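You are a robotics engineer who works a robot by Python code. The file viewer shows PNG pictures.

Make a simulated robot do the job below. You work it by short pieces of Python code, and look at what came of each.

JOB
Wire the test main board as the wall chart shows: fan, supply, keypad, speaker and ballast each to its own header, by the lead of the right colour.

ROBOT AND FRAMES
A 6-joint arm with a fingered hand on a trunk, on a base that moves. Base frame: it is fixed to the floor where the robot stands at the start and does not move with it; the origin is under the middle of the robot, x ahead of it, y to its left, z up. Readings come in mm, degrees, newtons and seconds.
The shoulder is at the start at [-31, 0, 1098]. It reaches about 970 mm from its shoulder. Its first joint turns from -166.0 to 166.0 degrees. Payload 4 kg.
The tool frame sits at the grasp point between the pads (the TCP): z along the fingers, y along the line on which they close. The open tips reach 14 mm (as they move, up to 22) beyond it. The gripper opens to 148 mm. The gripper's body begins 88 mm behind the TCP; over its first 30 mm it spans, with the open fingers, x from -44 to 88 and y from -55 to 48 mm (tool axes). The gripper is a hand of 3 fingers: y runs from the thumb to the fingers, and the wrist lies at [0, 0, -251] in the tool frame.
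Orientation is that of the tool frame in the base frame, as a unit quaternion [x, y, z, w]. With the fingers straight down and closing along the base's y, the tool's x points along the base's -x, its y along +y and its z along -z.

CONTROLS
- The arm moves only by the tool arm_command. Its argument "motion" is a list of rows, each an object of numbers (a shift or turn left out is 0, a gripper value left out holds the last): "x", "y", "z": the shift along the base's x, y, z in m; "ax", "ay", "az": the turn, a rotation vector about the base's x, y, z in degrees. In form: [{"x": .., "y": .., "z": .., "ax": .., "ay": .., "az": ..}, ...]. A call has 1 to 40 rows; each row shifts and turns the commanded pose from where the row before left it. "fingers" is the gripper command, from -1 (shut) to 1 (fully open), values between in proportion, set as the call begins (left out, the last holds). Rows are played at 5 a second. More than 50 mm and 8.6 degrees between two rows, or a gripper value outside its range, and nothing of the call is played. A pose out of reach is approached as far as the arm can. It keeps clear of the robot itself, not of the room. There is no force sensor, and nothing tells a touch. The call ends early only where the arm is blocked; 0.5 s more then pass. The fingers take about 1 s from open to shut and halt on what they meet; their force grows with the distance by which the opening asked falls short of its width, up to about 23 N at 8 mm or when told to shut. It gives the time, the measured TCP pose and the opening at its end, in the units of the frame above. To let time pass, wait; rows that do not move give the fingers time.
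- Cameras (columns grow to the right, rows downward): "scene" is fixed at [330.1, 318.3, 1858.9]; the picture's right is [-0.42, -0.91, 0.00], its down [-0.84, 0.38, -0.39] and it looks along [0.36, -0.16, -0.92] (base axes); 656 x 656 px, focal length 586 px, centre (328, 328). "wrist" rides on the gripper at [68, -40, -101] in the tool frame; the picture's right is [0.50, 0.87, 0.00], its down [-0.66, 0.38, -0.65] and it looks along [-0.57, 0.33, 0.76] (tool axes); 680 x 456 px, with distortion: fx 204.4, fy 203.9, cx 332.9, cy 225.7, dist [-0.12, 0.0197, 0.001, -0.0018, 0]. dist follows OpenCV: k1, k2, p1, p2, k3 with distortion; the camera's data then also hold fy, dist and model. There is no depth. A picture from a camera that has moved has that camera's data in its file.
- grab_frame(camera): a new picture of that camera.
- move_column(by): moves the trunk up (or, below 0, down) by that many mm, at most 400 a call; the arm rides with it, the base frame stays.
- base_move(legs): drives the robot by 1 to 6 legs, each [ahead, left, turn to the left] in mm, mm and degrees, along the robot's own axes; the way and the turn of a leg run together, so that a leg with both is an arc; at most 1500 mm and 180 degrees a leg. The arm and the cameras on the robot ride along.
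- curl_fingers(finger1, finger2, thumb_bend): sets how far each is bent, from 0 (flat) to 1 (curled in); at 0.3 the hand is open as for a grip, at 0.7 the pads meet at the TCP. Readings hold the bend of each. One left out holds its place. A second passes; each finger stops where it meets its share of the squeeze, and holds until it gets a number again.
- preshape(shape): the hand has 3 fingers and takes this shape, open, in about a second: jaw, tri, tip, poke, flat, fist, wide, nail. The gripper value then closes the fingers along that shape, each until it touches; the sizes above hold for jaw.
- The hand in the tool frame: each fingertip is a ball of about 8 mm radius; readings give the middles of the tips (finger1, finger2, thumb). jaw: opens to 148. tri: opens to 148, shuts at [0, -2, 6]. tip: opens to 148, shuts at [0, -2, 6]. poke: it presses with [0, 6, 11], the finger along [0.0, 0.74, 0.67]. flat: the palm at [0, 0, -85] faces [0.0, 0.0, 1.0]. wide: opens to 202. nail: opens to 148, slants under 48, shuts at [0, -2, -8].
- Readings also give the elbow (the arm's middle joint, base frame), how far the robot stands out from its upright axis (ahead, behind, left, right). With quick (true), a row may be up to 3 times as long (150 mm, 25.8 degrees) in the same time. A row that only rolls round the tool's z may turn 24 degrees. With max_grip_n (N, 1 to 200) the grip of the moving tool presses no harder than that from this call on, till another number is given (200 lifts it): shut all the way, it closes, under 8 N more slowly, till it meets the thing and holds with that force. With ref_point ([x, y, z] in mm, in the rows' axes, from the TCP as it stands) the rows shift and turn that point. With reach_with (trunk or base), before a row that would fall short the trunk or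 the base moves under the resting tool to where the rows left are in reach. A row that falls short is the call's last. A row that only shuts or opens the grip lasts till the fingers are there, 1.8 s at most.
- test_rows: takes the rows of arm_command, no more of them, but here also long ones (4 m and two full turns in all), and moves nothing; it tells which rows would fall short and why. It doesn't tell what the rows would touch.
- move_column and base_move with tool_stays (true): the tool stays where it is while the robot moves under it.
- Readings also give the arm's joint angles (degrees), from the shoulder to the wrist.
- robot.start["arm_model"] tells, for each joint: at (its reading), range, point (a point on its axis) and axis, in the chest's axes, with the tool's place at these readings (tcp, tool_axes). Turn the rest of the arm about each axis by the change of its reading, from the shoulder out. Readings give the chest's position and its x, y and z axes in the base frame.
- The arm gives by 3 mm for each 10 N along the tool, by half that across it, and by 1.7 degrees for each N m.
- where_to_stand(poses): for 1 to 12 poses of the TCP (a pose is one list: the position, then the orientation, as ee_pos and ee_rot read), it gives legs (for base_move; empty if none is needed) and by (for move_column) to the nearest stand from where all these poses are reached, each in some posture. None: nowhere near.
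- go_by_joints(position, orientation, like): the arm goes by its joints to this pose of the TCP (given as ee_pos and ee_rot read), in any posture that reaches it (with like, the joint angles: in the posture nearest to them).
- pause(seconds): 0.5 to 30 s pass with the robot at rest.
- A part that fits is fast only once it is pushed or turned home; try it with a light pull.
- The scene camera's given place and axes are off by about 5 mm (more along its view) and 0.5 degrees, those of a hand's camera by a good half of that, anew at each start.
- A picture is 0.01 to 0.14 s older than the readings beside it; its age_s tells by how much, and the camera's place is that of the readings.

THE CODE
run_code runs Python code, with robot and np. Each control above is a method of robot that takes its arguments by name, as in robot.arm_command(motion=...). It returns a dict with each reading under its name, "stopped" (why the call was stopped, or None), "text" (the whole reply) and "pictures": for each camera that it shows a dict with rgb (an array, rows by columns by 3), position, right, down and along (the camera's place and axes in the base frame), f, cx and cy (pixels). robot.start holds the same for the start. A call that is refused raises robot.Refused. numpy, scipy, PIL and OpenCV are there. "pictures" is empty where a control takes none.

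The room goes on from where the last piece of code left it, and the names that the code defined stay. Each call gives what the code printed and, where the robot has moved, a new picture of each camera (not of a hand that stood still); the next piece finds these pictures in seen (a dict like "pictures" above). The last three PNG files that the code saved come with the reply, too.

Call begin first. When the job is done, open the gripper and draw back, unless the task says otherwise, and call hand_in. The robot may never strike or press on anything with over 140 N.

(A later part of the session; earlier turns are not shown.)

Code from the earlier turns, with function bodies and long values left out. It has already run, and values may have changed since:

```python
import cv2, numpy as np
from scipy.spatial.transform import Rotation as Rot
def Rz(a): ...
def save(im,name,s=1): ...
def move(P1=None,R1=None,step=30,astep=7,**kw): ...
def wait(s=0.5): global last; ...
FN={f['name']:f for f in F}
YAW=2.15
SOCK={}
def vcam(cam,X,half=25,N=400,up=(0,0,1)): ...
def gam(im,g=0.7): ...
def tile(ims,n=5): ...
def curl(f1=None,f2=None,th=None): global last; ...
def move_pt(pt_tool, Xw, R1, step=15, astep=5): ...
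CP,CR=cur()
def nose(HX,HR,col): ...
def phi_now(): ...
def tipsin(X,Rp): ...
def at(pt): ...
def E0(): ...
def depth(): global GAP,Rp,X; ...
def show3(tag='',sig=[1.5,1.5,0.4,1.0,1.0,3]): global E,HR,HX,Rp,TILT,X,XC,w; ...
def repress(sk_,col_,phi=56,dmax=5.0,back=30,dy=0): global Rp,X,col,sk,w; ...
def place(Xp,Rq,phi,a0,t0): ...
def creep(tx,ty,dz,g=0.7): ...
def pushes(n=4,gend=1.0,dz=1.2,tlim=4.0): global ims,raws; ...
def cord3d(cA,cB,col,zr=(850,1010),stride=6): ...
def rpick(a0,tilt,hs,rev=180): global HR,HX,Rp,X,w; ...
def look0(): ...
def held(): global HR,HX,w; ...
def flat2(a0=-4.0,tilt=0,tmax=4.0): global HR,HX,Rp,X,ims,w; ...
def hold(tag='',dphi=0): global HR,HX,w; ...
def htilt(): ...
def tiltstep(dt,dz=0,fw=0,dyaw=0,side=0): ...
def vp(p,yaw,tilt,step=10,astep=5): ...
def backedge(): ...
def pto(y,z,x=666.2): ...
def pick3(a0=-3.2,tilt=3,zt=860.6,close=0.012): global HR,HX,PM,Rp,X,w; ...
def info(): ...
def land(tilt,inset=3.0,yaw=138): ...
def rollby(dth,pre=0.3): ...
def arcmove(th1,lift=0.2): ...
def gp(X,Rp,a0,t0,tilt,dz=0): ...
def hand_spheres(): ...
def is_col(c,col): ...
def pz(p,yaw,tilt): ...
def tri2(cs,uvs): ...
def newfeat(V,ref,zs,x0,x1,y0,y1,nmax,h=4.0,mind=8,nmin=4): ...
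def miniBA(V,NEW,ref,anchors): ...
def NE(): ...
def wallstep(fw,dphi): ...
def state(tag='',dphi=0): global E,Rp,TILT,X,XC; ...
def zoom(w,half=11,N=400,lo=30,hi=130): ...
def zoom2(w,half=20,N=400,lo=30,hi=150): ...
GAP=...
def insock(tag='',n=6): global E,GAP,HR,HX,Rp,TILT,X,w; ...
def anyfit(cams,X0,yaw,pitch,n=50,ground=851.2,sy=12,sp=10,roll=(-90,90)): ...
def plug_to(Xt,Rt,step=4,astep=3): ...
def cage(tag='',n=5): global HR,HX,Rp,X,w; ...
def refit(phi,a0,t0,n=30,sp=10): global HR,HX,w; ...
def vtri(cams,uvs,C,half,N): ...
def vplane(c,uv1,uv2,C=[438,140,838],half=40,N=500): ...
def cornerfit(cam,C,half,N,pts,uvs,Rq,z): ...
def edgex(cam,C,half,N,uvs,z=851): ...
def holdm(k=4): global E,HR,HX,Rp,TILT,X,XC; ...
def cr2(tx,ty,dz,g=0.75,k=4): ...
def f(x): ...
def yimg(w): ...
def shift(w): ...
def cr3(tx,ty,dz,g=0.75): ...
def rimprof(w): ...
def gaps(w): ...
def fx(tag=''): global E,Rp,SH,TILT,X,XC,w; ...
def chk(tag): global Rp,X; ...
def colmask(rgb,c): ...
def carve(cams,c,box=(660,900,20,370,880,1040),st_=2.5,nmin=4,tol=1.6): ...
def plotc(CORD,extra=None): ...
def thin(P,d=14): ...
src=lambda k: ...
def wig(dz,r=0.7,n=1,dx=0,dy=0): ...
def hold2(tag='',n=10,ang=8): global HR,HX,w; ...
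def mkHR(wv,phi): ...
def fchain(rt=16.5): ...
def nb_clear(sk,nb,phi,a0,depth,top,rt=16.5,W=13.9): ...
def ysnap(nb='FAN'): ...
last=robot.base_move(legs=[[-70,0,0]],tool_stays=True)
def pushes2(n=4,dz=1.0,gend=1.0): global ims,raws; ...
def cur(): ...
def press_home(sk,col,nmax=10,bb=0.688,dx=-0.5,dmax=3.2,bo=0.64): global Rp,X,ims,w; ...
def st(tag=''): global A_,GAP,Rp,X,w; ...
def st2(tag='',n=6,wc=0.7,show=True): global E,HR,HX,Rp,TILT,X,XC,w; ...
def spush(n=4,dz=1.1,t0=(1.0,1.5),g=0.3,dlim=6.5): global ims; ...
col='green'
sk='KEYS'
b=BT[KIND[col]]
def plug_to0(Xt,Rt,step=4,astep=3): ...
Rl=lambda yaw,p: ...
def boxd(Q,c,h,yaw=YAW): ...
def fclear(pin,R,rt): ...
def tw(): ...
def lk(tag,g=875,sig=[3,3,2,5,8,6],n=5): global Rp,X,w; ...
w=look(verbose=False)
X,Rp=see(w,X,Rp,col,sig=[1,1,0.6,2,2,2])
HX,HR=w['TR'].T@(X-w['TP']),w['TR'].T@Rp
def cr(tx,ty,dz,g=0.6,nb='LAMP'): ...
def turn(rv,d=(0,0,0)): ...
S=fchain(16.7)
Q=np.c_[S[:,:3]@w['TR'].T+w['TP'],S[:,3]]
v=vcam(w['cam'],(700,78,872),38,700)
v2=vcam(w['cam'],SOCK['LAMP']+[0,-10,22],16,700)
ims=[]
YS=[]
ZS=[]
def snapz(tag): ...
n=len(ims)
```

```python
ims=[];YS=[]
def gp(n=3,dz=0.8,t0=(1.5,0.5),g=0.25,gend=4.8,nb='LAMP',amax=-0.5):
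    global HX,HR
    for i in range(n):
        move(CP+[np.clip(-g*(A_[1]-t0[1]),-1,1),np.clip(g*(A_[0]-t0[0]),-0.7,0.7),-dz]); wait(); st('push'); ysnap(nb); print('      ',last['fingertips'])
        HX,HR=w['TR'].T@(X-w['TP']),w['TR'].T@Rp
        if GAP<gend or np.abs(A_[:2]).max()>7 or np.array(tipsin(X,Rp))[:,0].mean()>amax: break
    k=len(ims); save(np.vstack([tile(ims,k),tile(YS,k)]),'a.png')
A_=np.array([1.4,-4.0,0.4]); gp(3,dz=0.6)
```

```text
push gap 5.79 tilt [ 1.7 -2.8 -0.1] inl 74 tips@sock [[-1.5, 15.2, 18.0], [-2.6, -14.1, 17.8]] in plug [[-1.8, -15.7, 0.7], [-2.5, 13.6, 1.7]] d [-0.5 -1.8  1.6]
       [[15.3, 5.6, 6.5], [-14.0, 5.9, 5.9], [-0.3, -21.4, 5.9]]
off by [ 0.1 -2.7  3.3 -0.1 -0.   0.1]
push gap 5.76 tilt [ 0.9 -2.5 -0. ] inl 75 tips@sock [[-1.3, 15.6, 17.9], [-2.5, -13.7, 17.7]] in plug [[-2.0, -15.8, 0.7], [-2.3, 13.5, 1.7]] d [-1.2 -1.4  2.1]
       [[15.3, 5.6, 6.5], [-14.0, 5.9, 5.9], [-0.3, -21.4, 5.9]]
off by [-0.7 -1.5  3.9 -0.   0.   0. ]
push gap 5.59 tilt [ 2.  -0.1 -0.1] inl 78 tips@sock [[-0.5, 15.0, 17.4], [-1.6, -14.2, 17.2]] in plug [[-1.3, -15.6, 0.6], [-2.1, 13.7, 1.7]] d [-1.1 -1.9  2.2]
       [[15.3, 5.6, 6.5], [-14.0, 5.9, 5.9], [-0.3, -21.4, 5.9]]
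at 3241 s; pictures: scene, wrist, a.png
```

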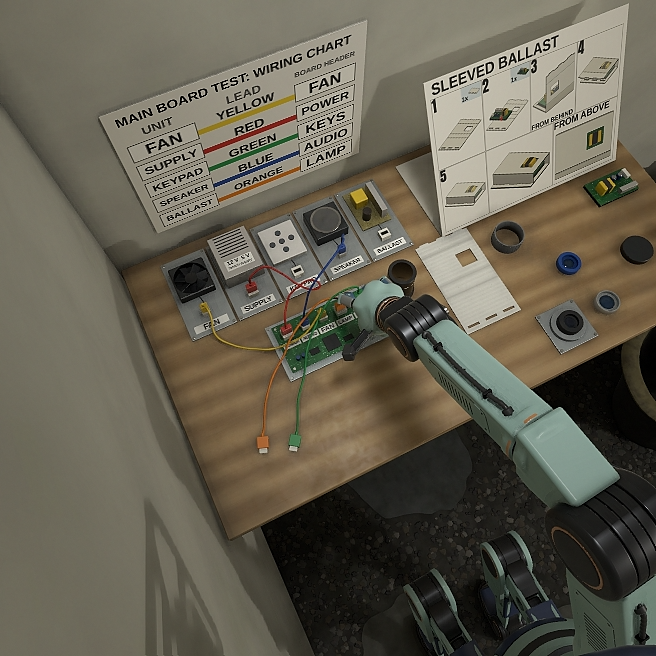

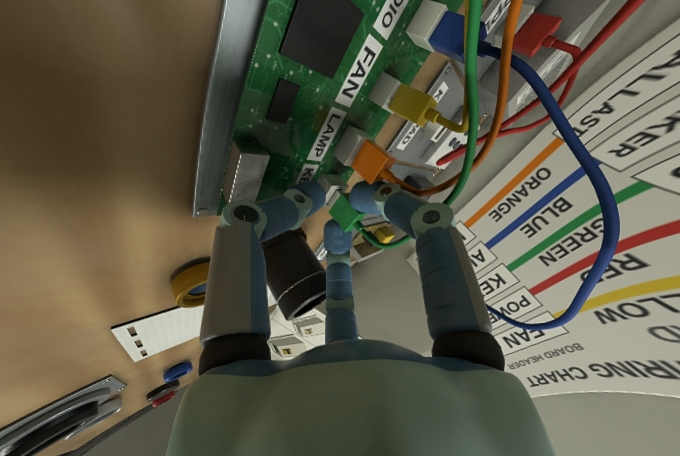

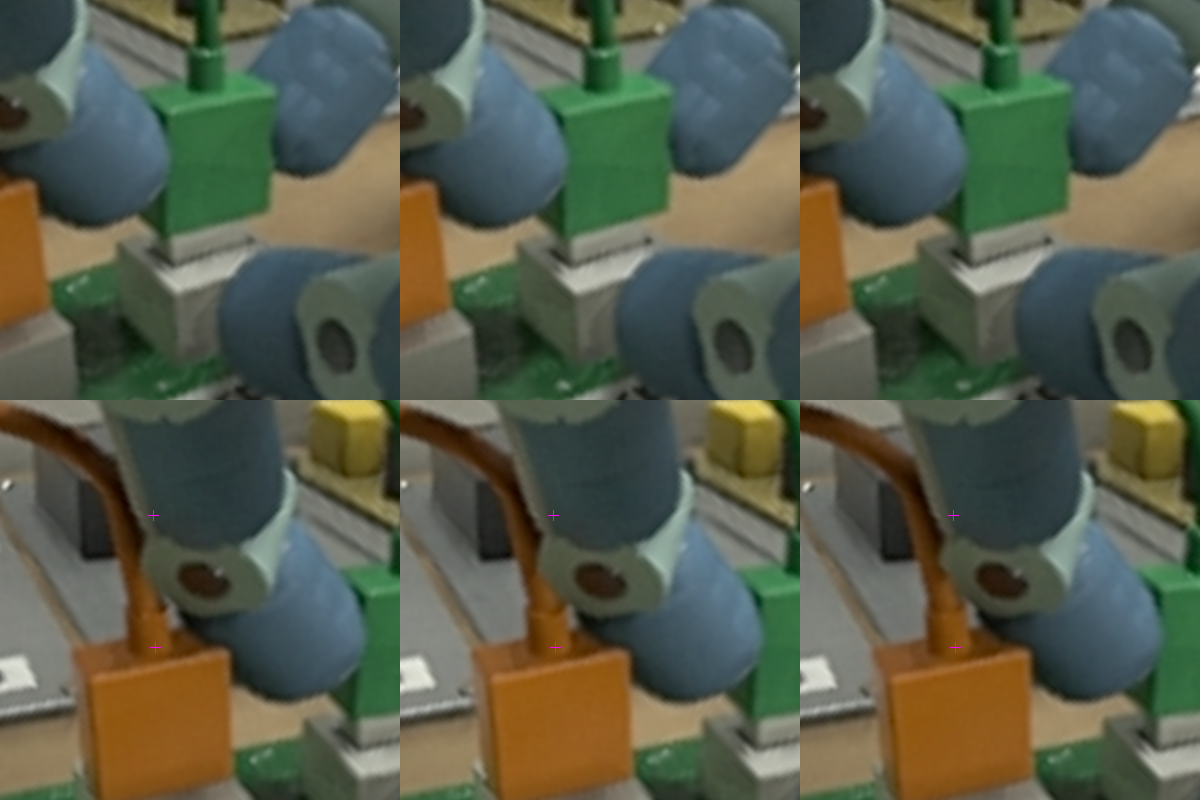

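```python
ims=[];YS=[]
move(CP+[-0.6,-0.3,1.5]); curl(b-0.003,b-0.003); T=st('open'); ysnap('LAMP')
if GAP<6.3 and np.abs(A_[:2]).max()<5:
    move(CP+[0,0,6],step=3); wait(); T=st('up6'); ysnap('LAMP')
k=len(ims); save(np.vstack([tile(ims,k),tile(YS,k)]),'a.png')
```

```text
open gap 5.56 tilt [ 6.  -1.4  1.3] inl 80 tips@sock [[-1.5, 14.0, 14.9], [-0.1, -18.8, 18.4]] in plug [[2.3, -15.7, 0.8], [-4.6, 16.6, -0.0]] d [-0.5 -1.5  0.2]
at 3243 s; pictures: scene, wrist, a.png
```

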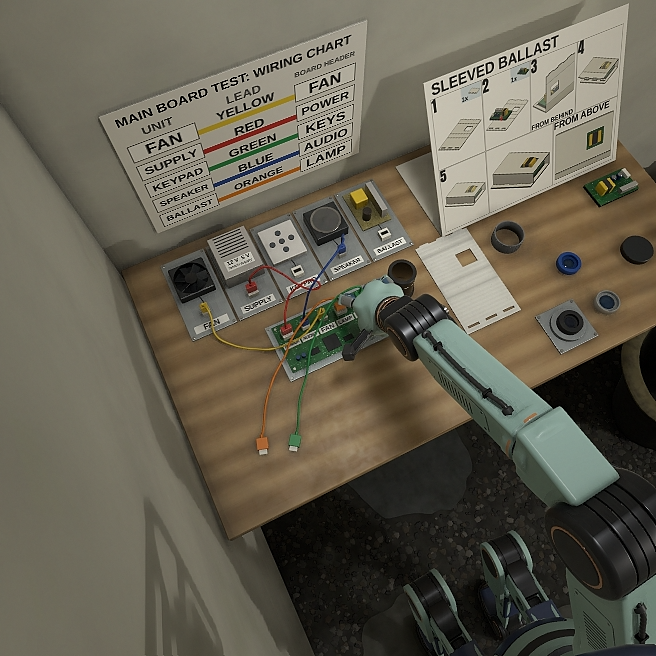

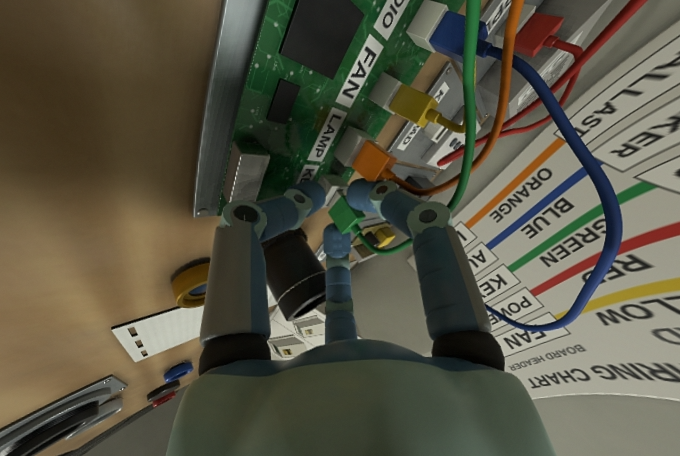

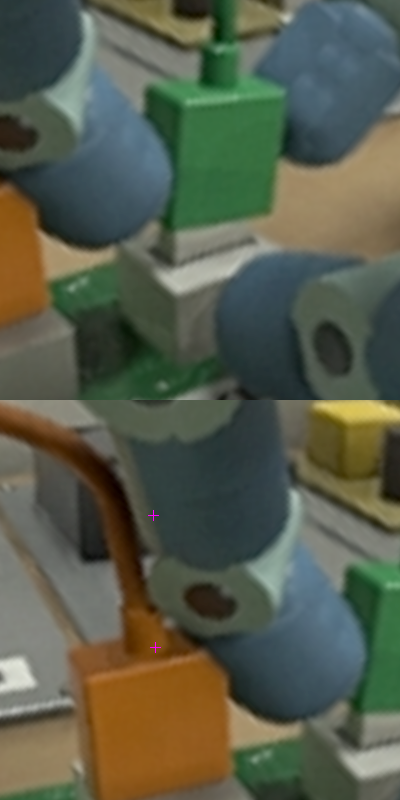

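```python
ims=[];YS=[]
for dz in (1.5,1.5,2,2.5):
    move(CP+[0,0.2,dz],step=1.5); wait(); T=st('up'); ysnap('LAMP'); print('      ',last['fingertips'])
    if GAP>6.4 or np.abs(A_[:2]).max()>8: break
k=len(ims); save(np.vstack([tile(ims,k),tile(YS,k)]),'a.png')
```

```text
up gap 5.54 tilt [-2.4 -1.4  1.7] inl 114 tips@sock [[3.7, 20.0, 22.7], [-0.0, -16.9, 20.1]] in plug [[-7.9, -18.6, -4.6], [-3.8, 18.1, 0.3]] d [-0.2 -0.5  0.6]
       [[19.3, 11.0, 5.8], [-17.8, 8.0, 5.5], [-0.3, -21.4, 5.9]]
up gap 5.62 tilt [-1.4 -1.6  1.3] inl 110 tips@sock [[2.8, 18.7, 22.7], [1.5, -17.9, 21.0]] in plug [[-7.5, -17.9, -3.7], [-4.9, 18.6, -1.5]] d [ 0.6 -1.3  0.4]
       [[18.5, 8.9, 5.8], [-18.1, 8.3, 6.3], [-0.3, -21.4, 5.9]]
up gap 5.68 tilt [-3.9 -1.8  1.7] inl 115 tips@sock [[2.4, 20.0, 24.1], [1.0, -16.6, 22.4]] in plug [[-9.7, -17.9, -3.6], [-5.5, 18.4, -1.1]] d [ 0.2 -0.2 -0.1]
       [[18.5, 8.9, 5.8], [-18.1, 8.3, 6.3], [-0.3, -21.4, 5.9]]
up gap 5.95 tilt [-4.2 -2.4  1.9] inl 108 tips@sock [[3.3, 19.5, 26.7], [1.9, -17.0, 24.9]] in plug [[-11.9, -17.0, -4.8], [-7.5, 19.3, -2.2]] d [ 1.  -0.9 -0.1]
       [[18.5, 8.9, 5.8], [-18.1, 8.3, 6.3], [-0.3, -21.4, 5.9]]
at 3249 s; pictures: scene, wrist, a.png
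```

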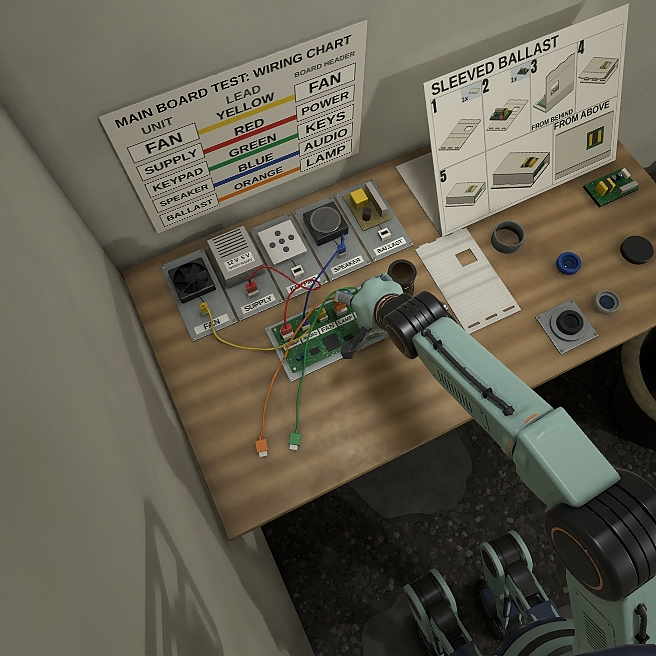

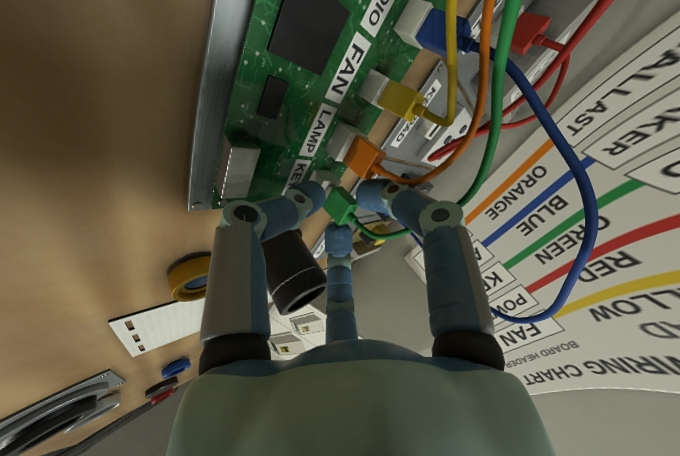

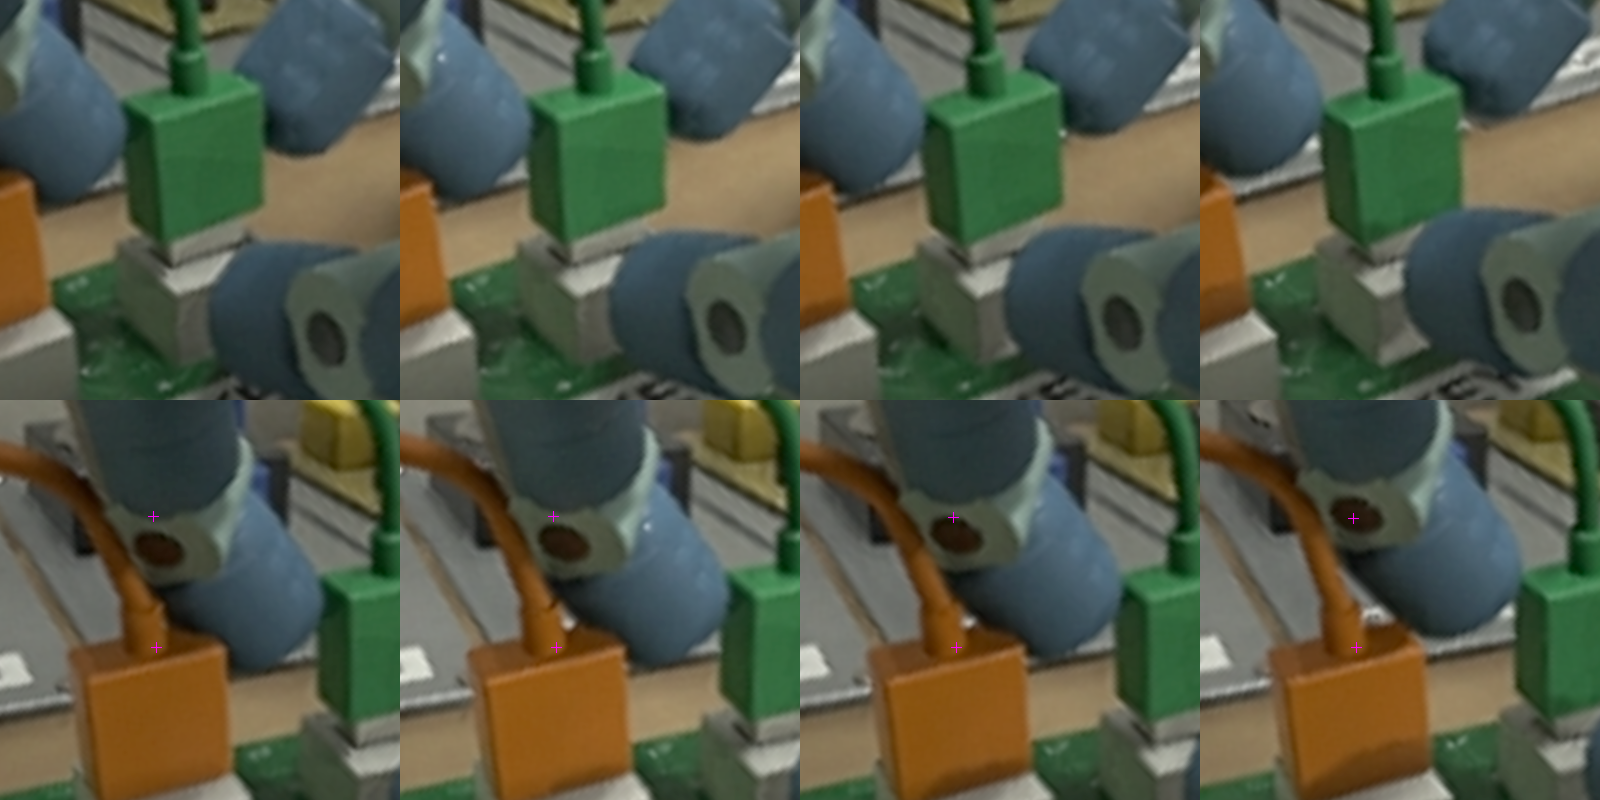

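```python
ims=[];YS=[]
curl(th=0.6)
move(CP+[-1.0,-0.3,11.6],step=6)
curl(0.672,0.672); T=st('half'); print(last['fingertips'])
save(tile(ims,1),'a.png')
```

```text
half gap 5.98 tilt [-0.2 -1.1  3.2] inl 92 tips@sock [[-0.1, 13.6, 36.7], [-2.3, -10.5, 36.5]] in plug [[-20.8, -13.4, -1.3], [-20.6, 10.5, 2.2]] d [-0.1 -0.9  0.1]
[[12.7, 7.0, 6.4], [-11.4, 6.2, 5.2], [-0.3, -26.0, 5.9]]
at 3252 s; pictures: scene, wrist, a.png
```

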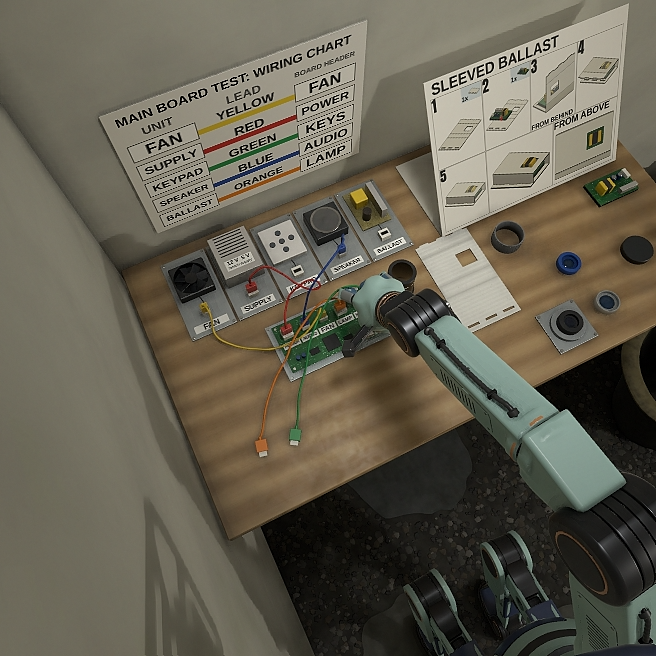

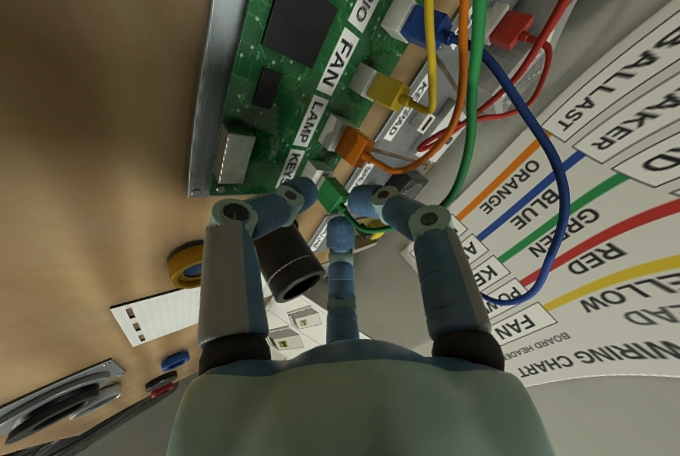

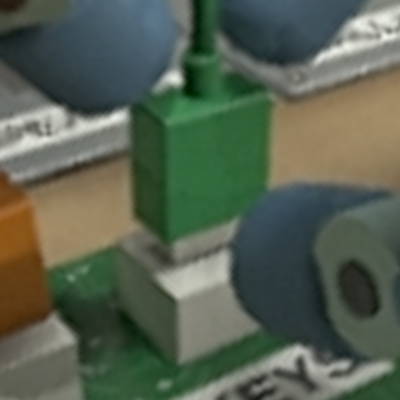

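```python
ims=[];YS=[]
move(CP+[1.9,-1.2,-0.2]); wait(); T=st('centre')
curl(0.703,0.703); wait(); T=st('pinch'); print(last['fingertips'])
save(tile(ims,2),'a.png')
```

```text
centre gap 6.15 tilt [ 0.6 -1.5  3.2] inl 88 tips@sock [[1.7, 12.6, 36.6], [-0.5, -11.4, 36.4]] in plug [[-20.3, -12.9, -3.4], [-20.4, 11.0, 0.1]] d [-0.1 -0.6  0.2]
pinch gap 5.03 tilt [1.5 3.8 3. ] inl 92 tips@sock [[-0.2, 9.8, 34.8], [-0.8, -7.8, 35.4]] in plug [[-19.4, -10.9, 1.9], [-20.4, 6.6, 3.4]] d [-0.2 -0.6  0.6]
[[9.8, 4.3, 7.0], [-7.8, 5.0, 6.2], [-0.3, -26.0, 5.9]]
at 3254 s; pictures: scene, wrist, a.png
```

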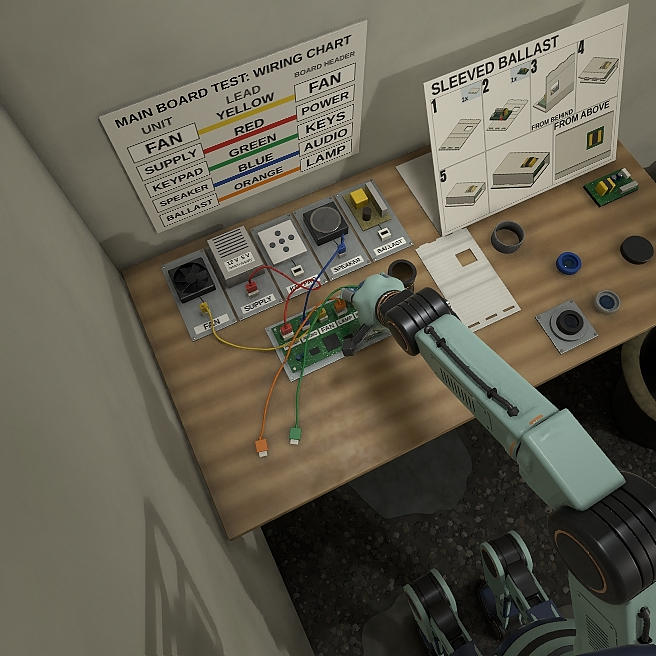

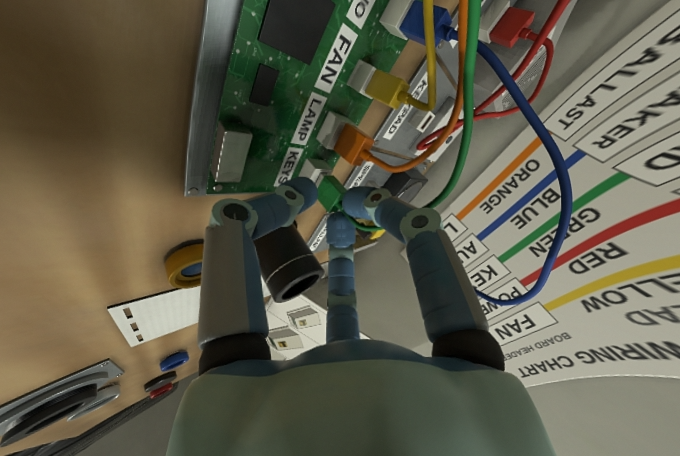

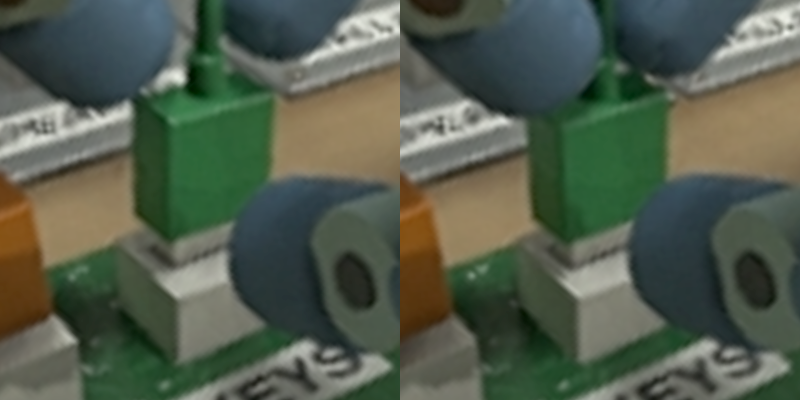

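```python
ims=[];YS=[]
def sp(n=4,dz=1.0,t0=(1.0,0.5),g=0.3,dlim=5.6,tl=5.0):
    global ims
    ims=[]
    for i in range(n):
        move(CP+[np.clip(-g*(A_[1]-t0[1]),-1,1),np.clip(g*(A_[0]-t0[0]),-0.8,0.8),-dz]); wait(); st('push')
        tp=np.array(tipsin(X,Rp))
        if GAP<0.5 or np.abs(A_[:2]).max()>7 or np.abs(tp[:,2].mean())>tl or w['d'][2]>dlim: break
    save(tile(ims,len(ims)),'a.png')
sp(4)
```

```text
push gap 4.65 tilt [5.1 0.1 3.2] inl 99 tips@sock [[-2.4, 7.9, 34.2], [-2.3, -9.3, 34.6]] in plug [[-18.6, -11.3, 1.7], [-20.5, 5.9, 2.5]] d [-0.6 -1.2  2.1]
push gap 3.45 tilt [ 2.5  5.  11. ] inl 51 tips@sock [[-1.4, 8.6, 34.6], [-1.7, -6.3, 34.8]] in plug [[-20.5, -10.6, 2.9], [-21.2, 4.0, 6.0]] d [-0.1 -1.2  2.9]
push gap 3.04 tilt [-3.2  5.5  3. ] inl 73 tips@sock [[-1.8, 9.9, 32.1], [-1.2, -5.4, 32.5]] in plug [[-19.2, -8.2, 4.7], [-18.8, 7.2, 4.9]] d [ 1.4 -1.   2.1]
push gap 3.48 tilt [-3.3  0.2  2.7] inl 87 tips@sock [[-2.4, 8.6, 33.4], [-4.9, -7.0, 32.9]] in plug [[-20.4, -6.6, 2.3], [-18.9, 8.8, 5.5]] d [ 0.8 -1.1  3.6]
at 3260 s; pictures: scene, wrist, a.png
```

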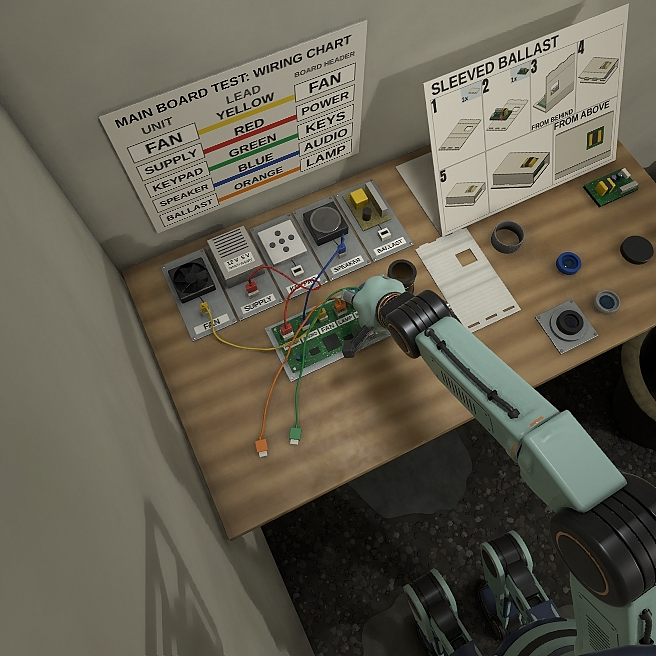

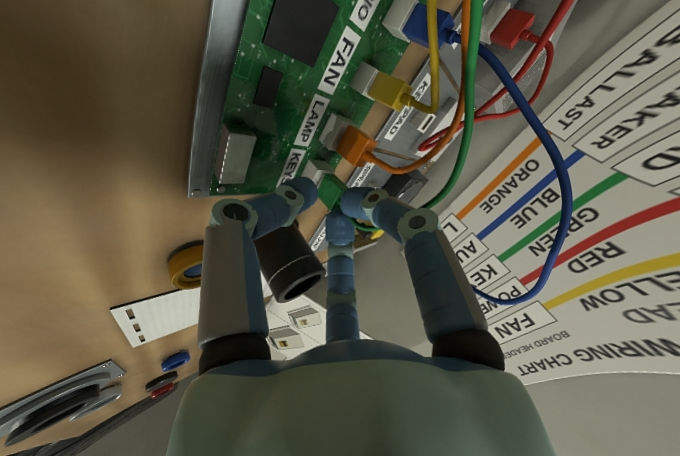

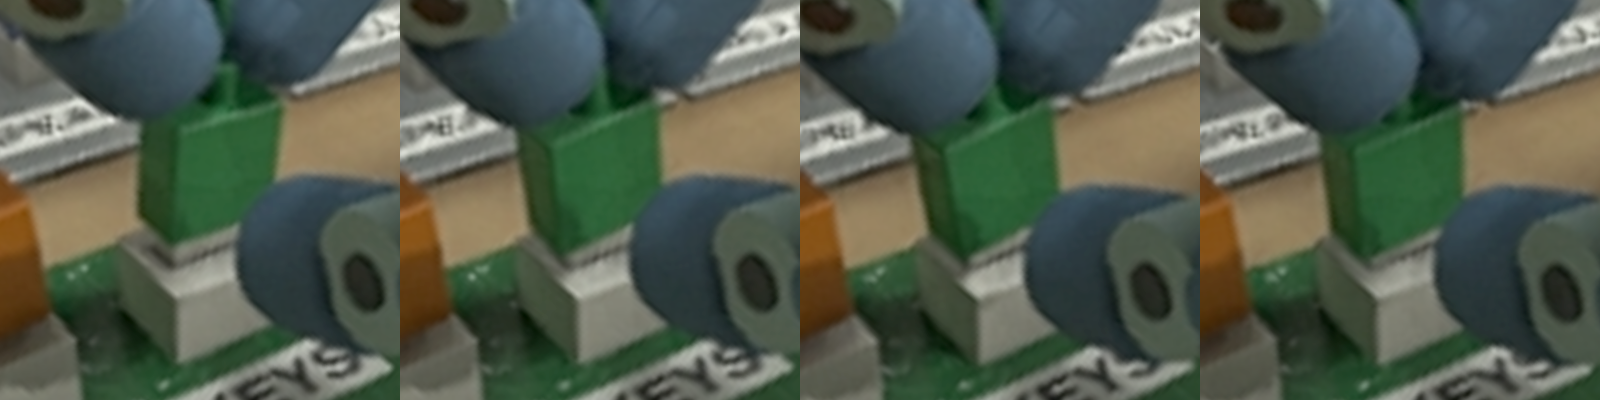

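```python
ims=[]
move(CP+[0.5,0,3.6]); curl(0.668,0.668); T=st('open')
for i in range(2):
    top=(X-Rp[:,0]*10-SOCK[sk])@Rz(YAW); top[:2]*=0.6; m=T.mean(0); move(CP+Rz(YAW)@(top+[2.6,0,9.8]-m)); wait(); T=st('re')
save(tile(ims,3),'a.png'); print(last['fingertips'])
```

```text
open gap 4.24 tilt [-4.3 -3.5  2.6] inl 99 tips@sock [[-0.0, 14.4, 37.1], [-0.7, -12.9, 36.4]] in plug [[-23.7, -11.2, -2.7], [-21.0, 15.9, -0.7]] d [ 0.4 -0.3  0.1]
re gap 4.29 tilt [-4.5 -3.8  2.4] inl 98 tips@sock [[1.5, 14.9, 32.9], [0.9, -11.5, 33.1]] in plug [[-19.5, -11.8, -4.2], [-17.6, 14.5, -2.4]] d [-0.4 -0.3 -0.2]
re gap 4.51 tilt [-4.6 -3.8  2.8] inl 98 tips@sock [[2.4, 14.5, 32.9], [1.8, -11.9, 33.1]] in plug [[-19.2, -11.3, -5.2], [-17.2, 15.0, -3.2]] d [ 0.1 -0.3 -1.2]
[[13.6, 7.2, 6.7], [-12.8, 7.9, 6.2], [-0.3, -26.0, 5.9]]
at 3269 s; pictures: scene, wrist, a.png
```

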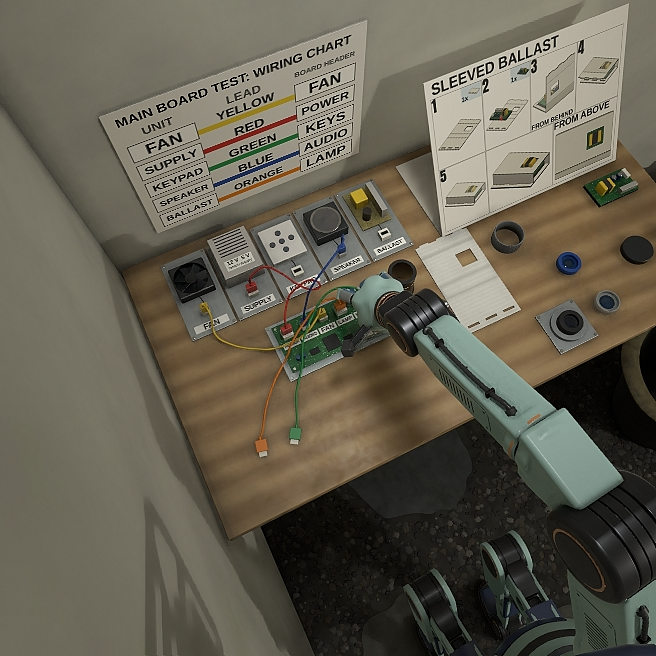

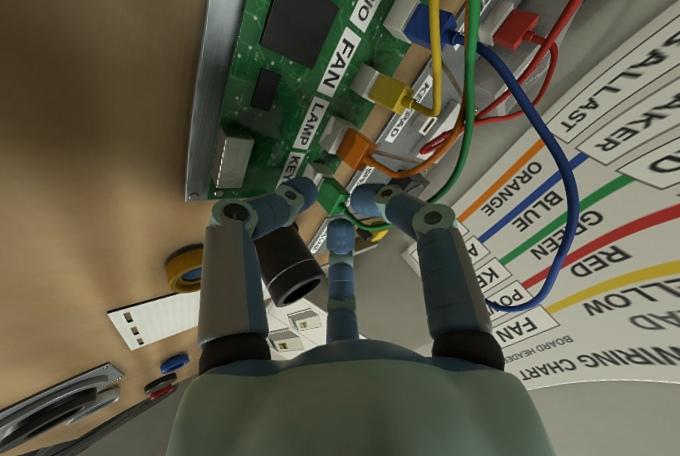

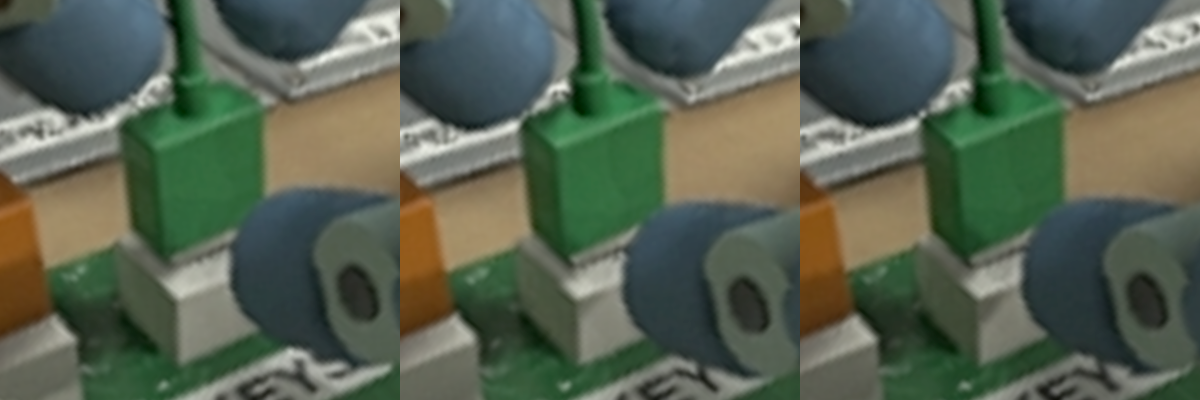

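```python
ims=[]
move(CP+[0,-0.3,1.3]); curl(0.700,0.700); wait(); T=st('pinch'); print(last['fingertips']); im0=ims[0]
if np.abs(A_[:2]).max()<6.5: sp(4,dz=1.0,t0=(0.5,0.5),g=0.25,tl=4.5)
save(tile([im0]+ims,5),'a.png')
```

```text
pinch gap 4.29 tilt [ 0.3 -1.1  3.3] inl 94 tips@sock [[-1.5, 7.5, 34.2], [-0.9, -8.4, 34.0]] in plug [[-19.9, -7.8, 0.1], [-19.8, 8.2, 0.5]] d [ 0.  -0.5 -0.3]
[[6.9, 3.9, 5.0], [-9.0, 4.9, 5.5], [-0.3, -26.0, 5.9]]
push gap 3.62 tilt [-1.4  0.2  3.6] inl 83 tips@sock [[0.1, 9.2, 33.4], [-1.5, -7.4, 33.3]] in plug [[-20.1, -8.4, -0.6], [-19.5, 8.2, 2.1]] d [-0.6 -0.8  1.5]
push gap 3.61 tilt [-0.9  0.7  3.7] inl 91 tips@sock [[-1.0, 7.4, 33.9], [-1.6, -8.6, 33.7]] in plug [[-20.5, -6.9, 0.9], [-20.0, 9.0, 2.5]] d [-0.1 -0.6  2.4]
push gap 3.04 tilt [-2.8 -1.3  2.5] inl 82 tips@sock [[-0.4, 6.6, 32.8], [-0.1, -9.2, 31.7]] in plug [[-20.0, -4.9, -0.8], [-18.1, 10.8, -0.3]] d [-0.1  0.   1.8]
off by [ 0.3 -0.3  4.   0.2 -0.1  0.2]
push gap 2.50 tilt [3.8 5.  1.5] inl 88 tips@sock [[0.9, 8.6, 32.7], [-0.8, -8.0, 32.2]] in plug [[-19.4, -11.0, 1.7], [-19.9, 5.5, 3.8]] d [-0.4  0.5  2.7]
at 3282 s; pictures: scene, wrist, a.png
```

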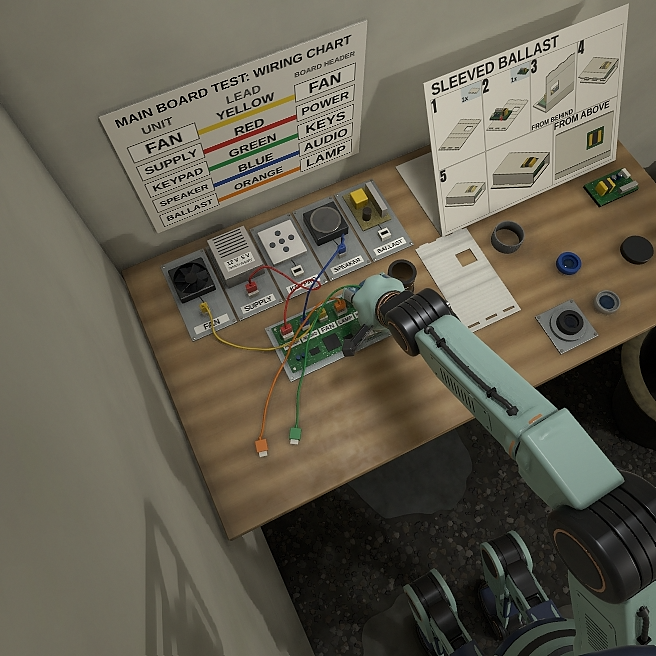

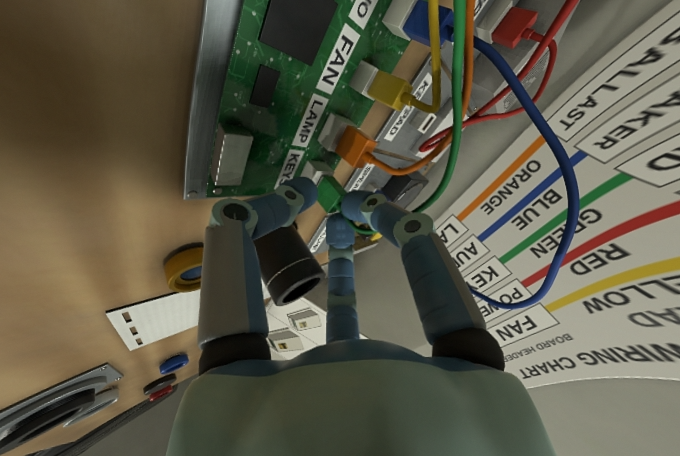

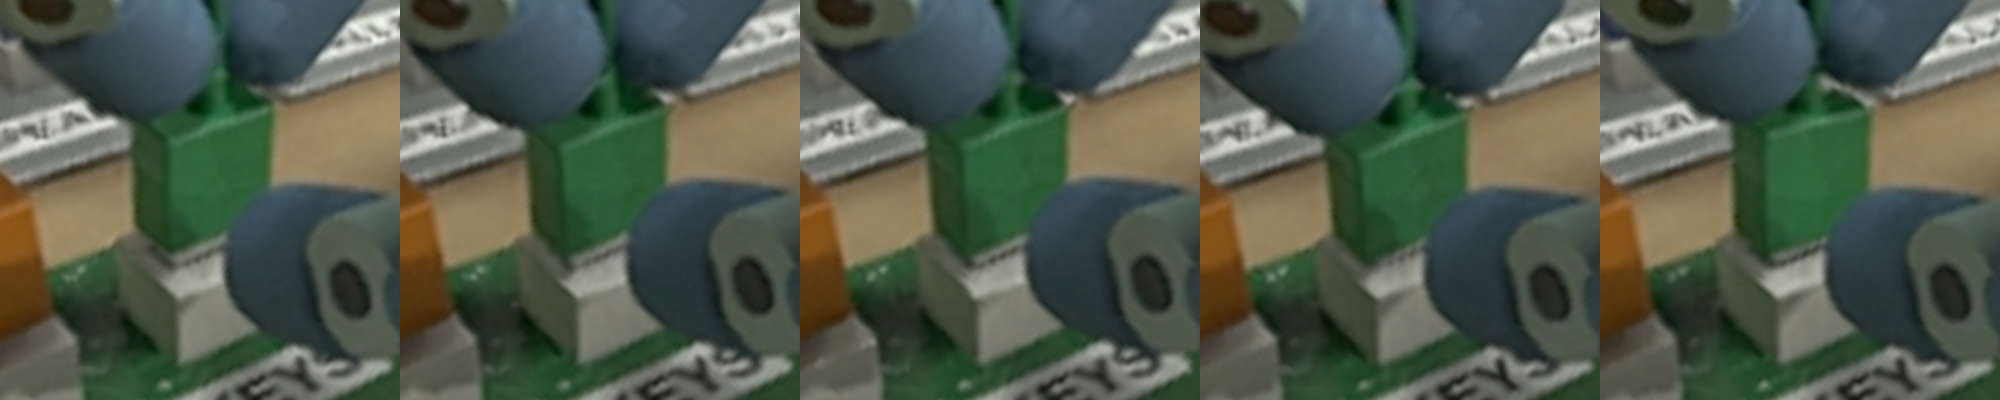

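```python
sp(5,dz=1.0,t0=(0.5,0.5),g=0.2,tl=5.0)
```

```text
push gap 0.26 tilt [0.1 6.7 2. ] inl 84 tips@sock [[0.8, 8.1, 30.3], [-0.2, -8.8, 30.2]] in plug [[-19.9, -8.4, 2.4], [-19.7, 8.5, 4.0]] d [ 0.6 -1.5  1. ]
at 3283 s; pictures: scene, wrist, a.png
```

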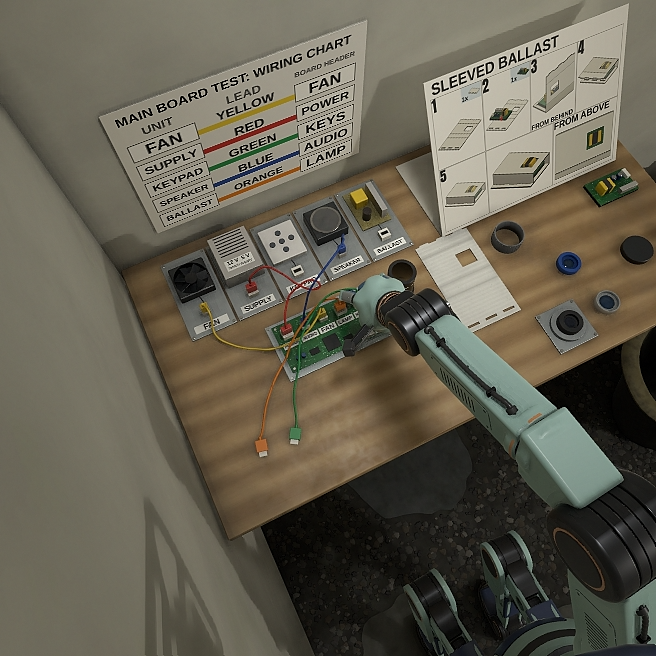

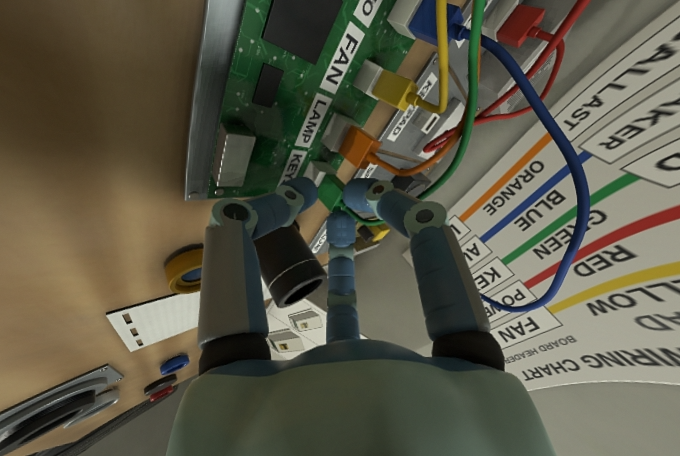

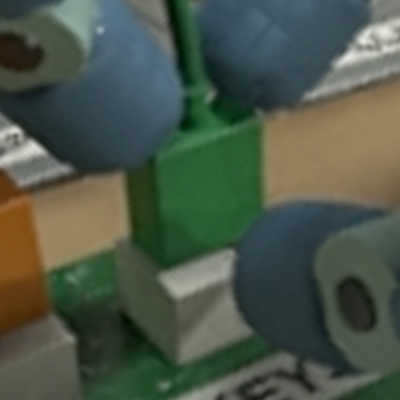

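```python
ims=[]
move(CP+[-1.2,0,-1.2]); wait(); T=st('seat')
move(CP+[0,0,3.5]); curl(0.66,0.66); T=st('open')
move(CP+[0,0,5]); wait(1.0); T=st('up')
FN['s'+sk]['off']=True
save(tile(ims,3),'a.png')
```

```text
seat gap 0.15 tilt [ 4.6 -2.6  1.2] inl 92 tips@sock [[-2.3, 8.7, 27.9], [-1.9, -6.1, 28.8]] in plug [[-17.0, -11.3, 0.4], [-19.0, 3.5, 0.3]] d [-0.  -0.9  1.1]
open gap 0.77 tilt [-3.4 -5.1  2. ] inl 93 tips@sock [[0.9, 13.2, 33.3], [1.4, -15.0, 31.9]] in plug [[-23.1, -10.7, -4.2], [-19.9, 17.3, -3.5]] d [ 0.6 -0.7  0.8]
up gap 1.05 tilt [-4.2 -5.6  0.9] inl 88 tips@sock [[0.7, 12.7, 37.2], [0.8, -15.8, 37.5]] in plug [[-26.7, -9.5, -4.4], [-24.8, 18.9, -4.0]] d [ 0.4 -1.3 -0.4]
at 3289 s; pictures: scene, wrist, a.png
```

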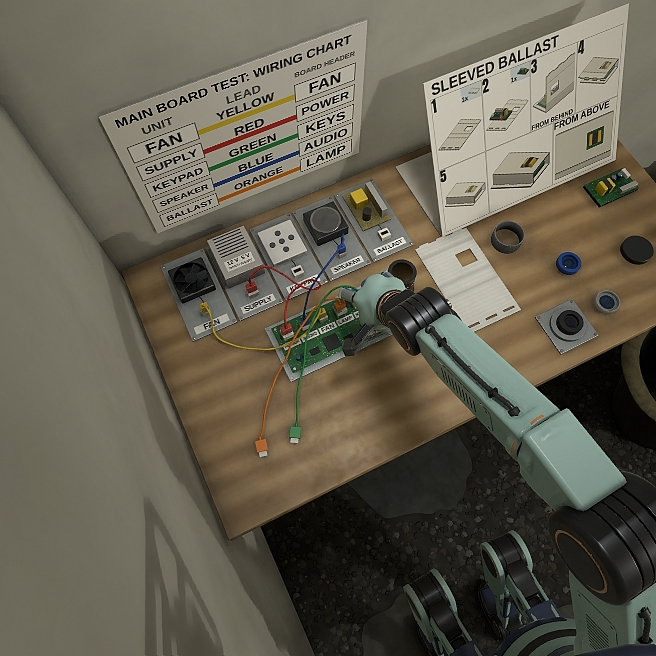

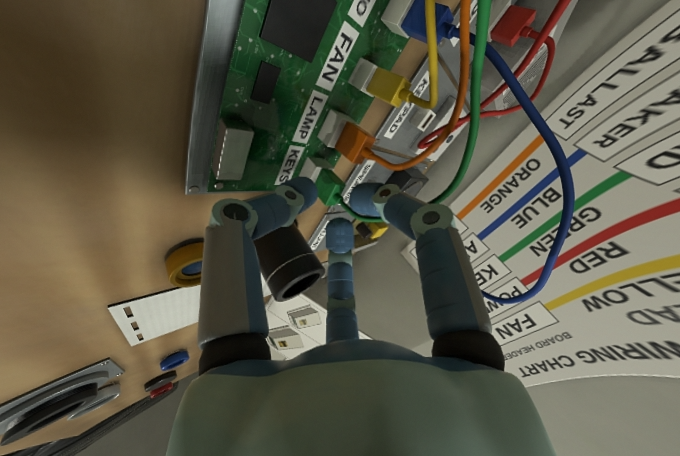

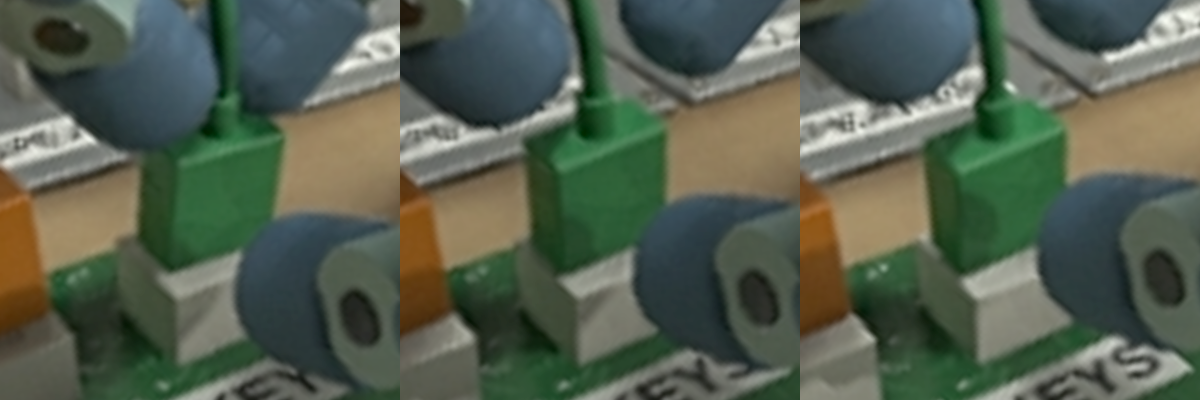

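```python
ims=[]
curl(0.645,0.645)
move(CP+[-12,-3,6],step=6); wait(); T=st('out1')
move(CP+[-25,-6,8],step=8); wait(); T=st('out2')
move(CP+[-40,-5,20],step=10); wait(); T=st('out3')
save(tile(ims,3),'a.png')
save(gam(vcam(w['cam'],(715,150,905),90,800)['rgb'],0.8),'b.png')
```

```text
out1 gap 0.88 tilt [-3.9 -4.7  1.6] inl 106 tips@sock [[-8.2, 12.8, 44.9], [-9.0, -20.6, 42.5]] in plug [[-35.2, -9.4, 4.3], [-30.6, 23.6, 6.2]] d [ 0.9 -0.5 -1.2]
out2 gap 0.92 tilt [-3.6 -4.9  1.3] inl 92 tips@sock [[-35.0, 7.3, 53.7], [-35.8, -26.0, 51.3]] in plug [[-45.8, -4.2, 30.2], [-41.3, 28.9, 32.1]] d [-0.7 -0.9 -0.4]
out3 gap 1.05 tilt [-5.1 -5.8 -1.7] inl 94 tips@sock [[-74.2, 3.6, 73.5], [-75.0, -29.7, 71.1]] in plug [[-69.2, 5.8, 66.5], [-63.8, 38.8, 66.6]] d [ 0.3 -1.1 -0.6]
at 3295 s; pictures: scene, wrist, a.png, b.png
```

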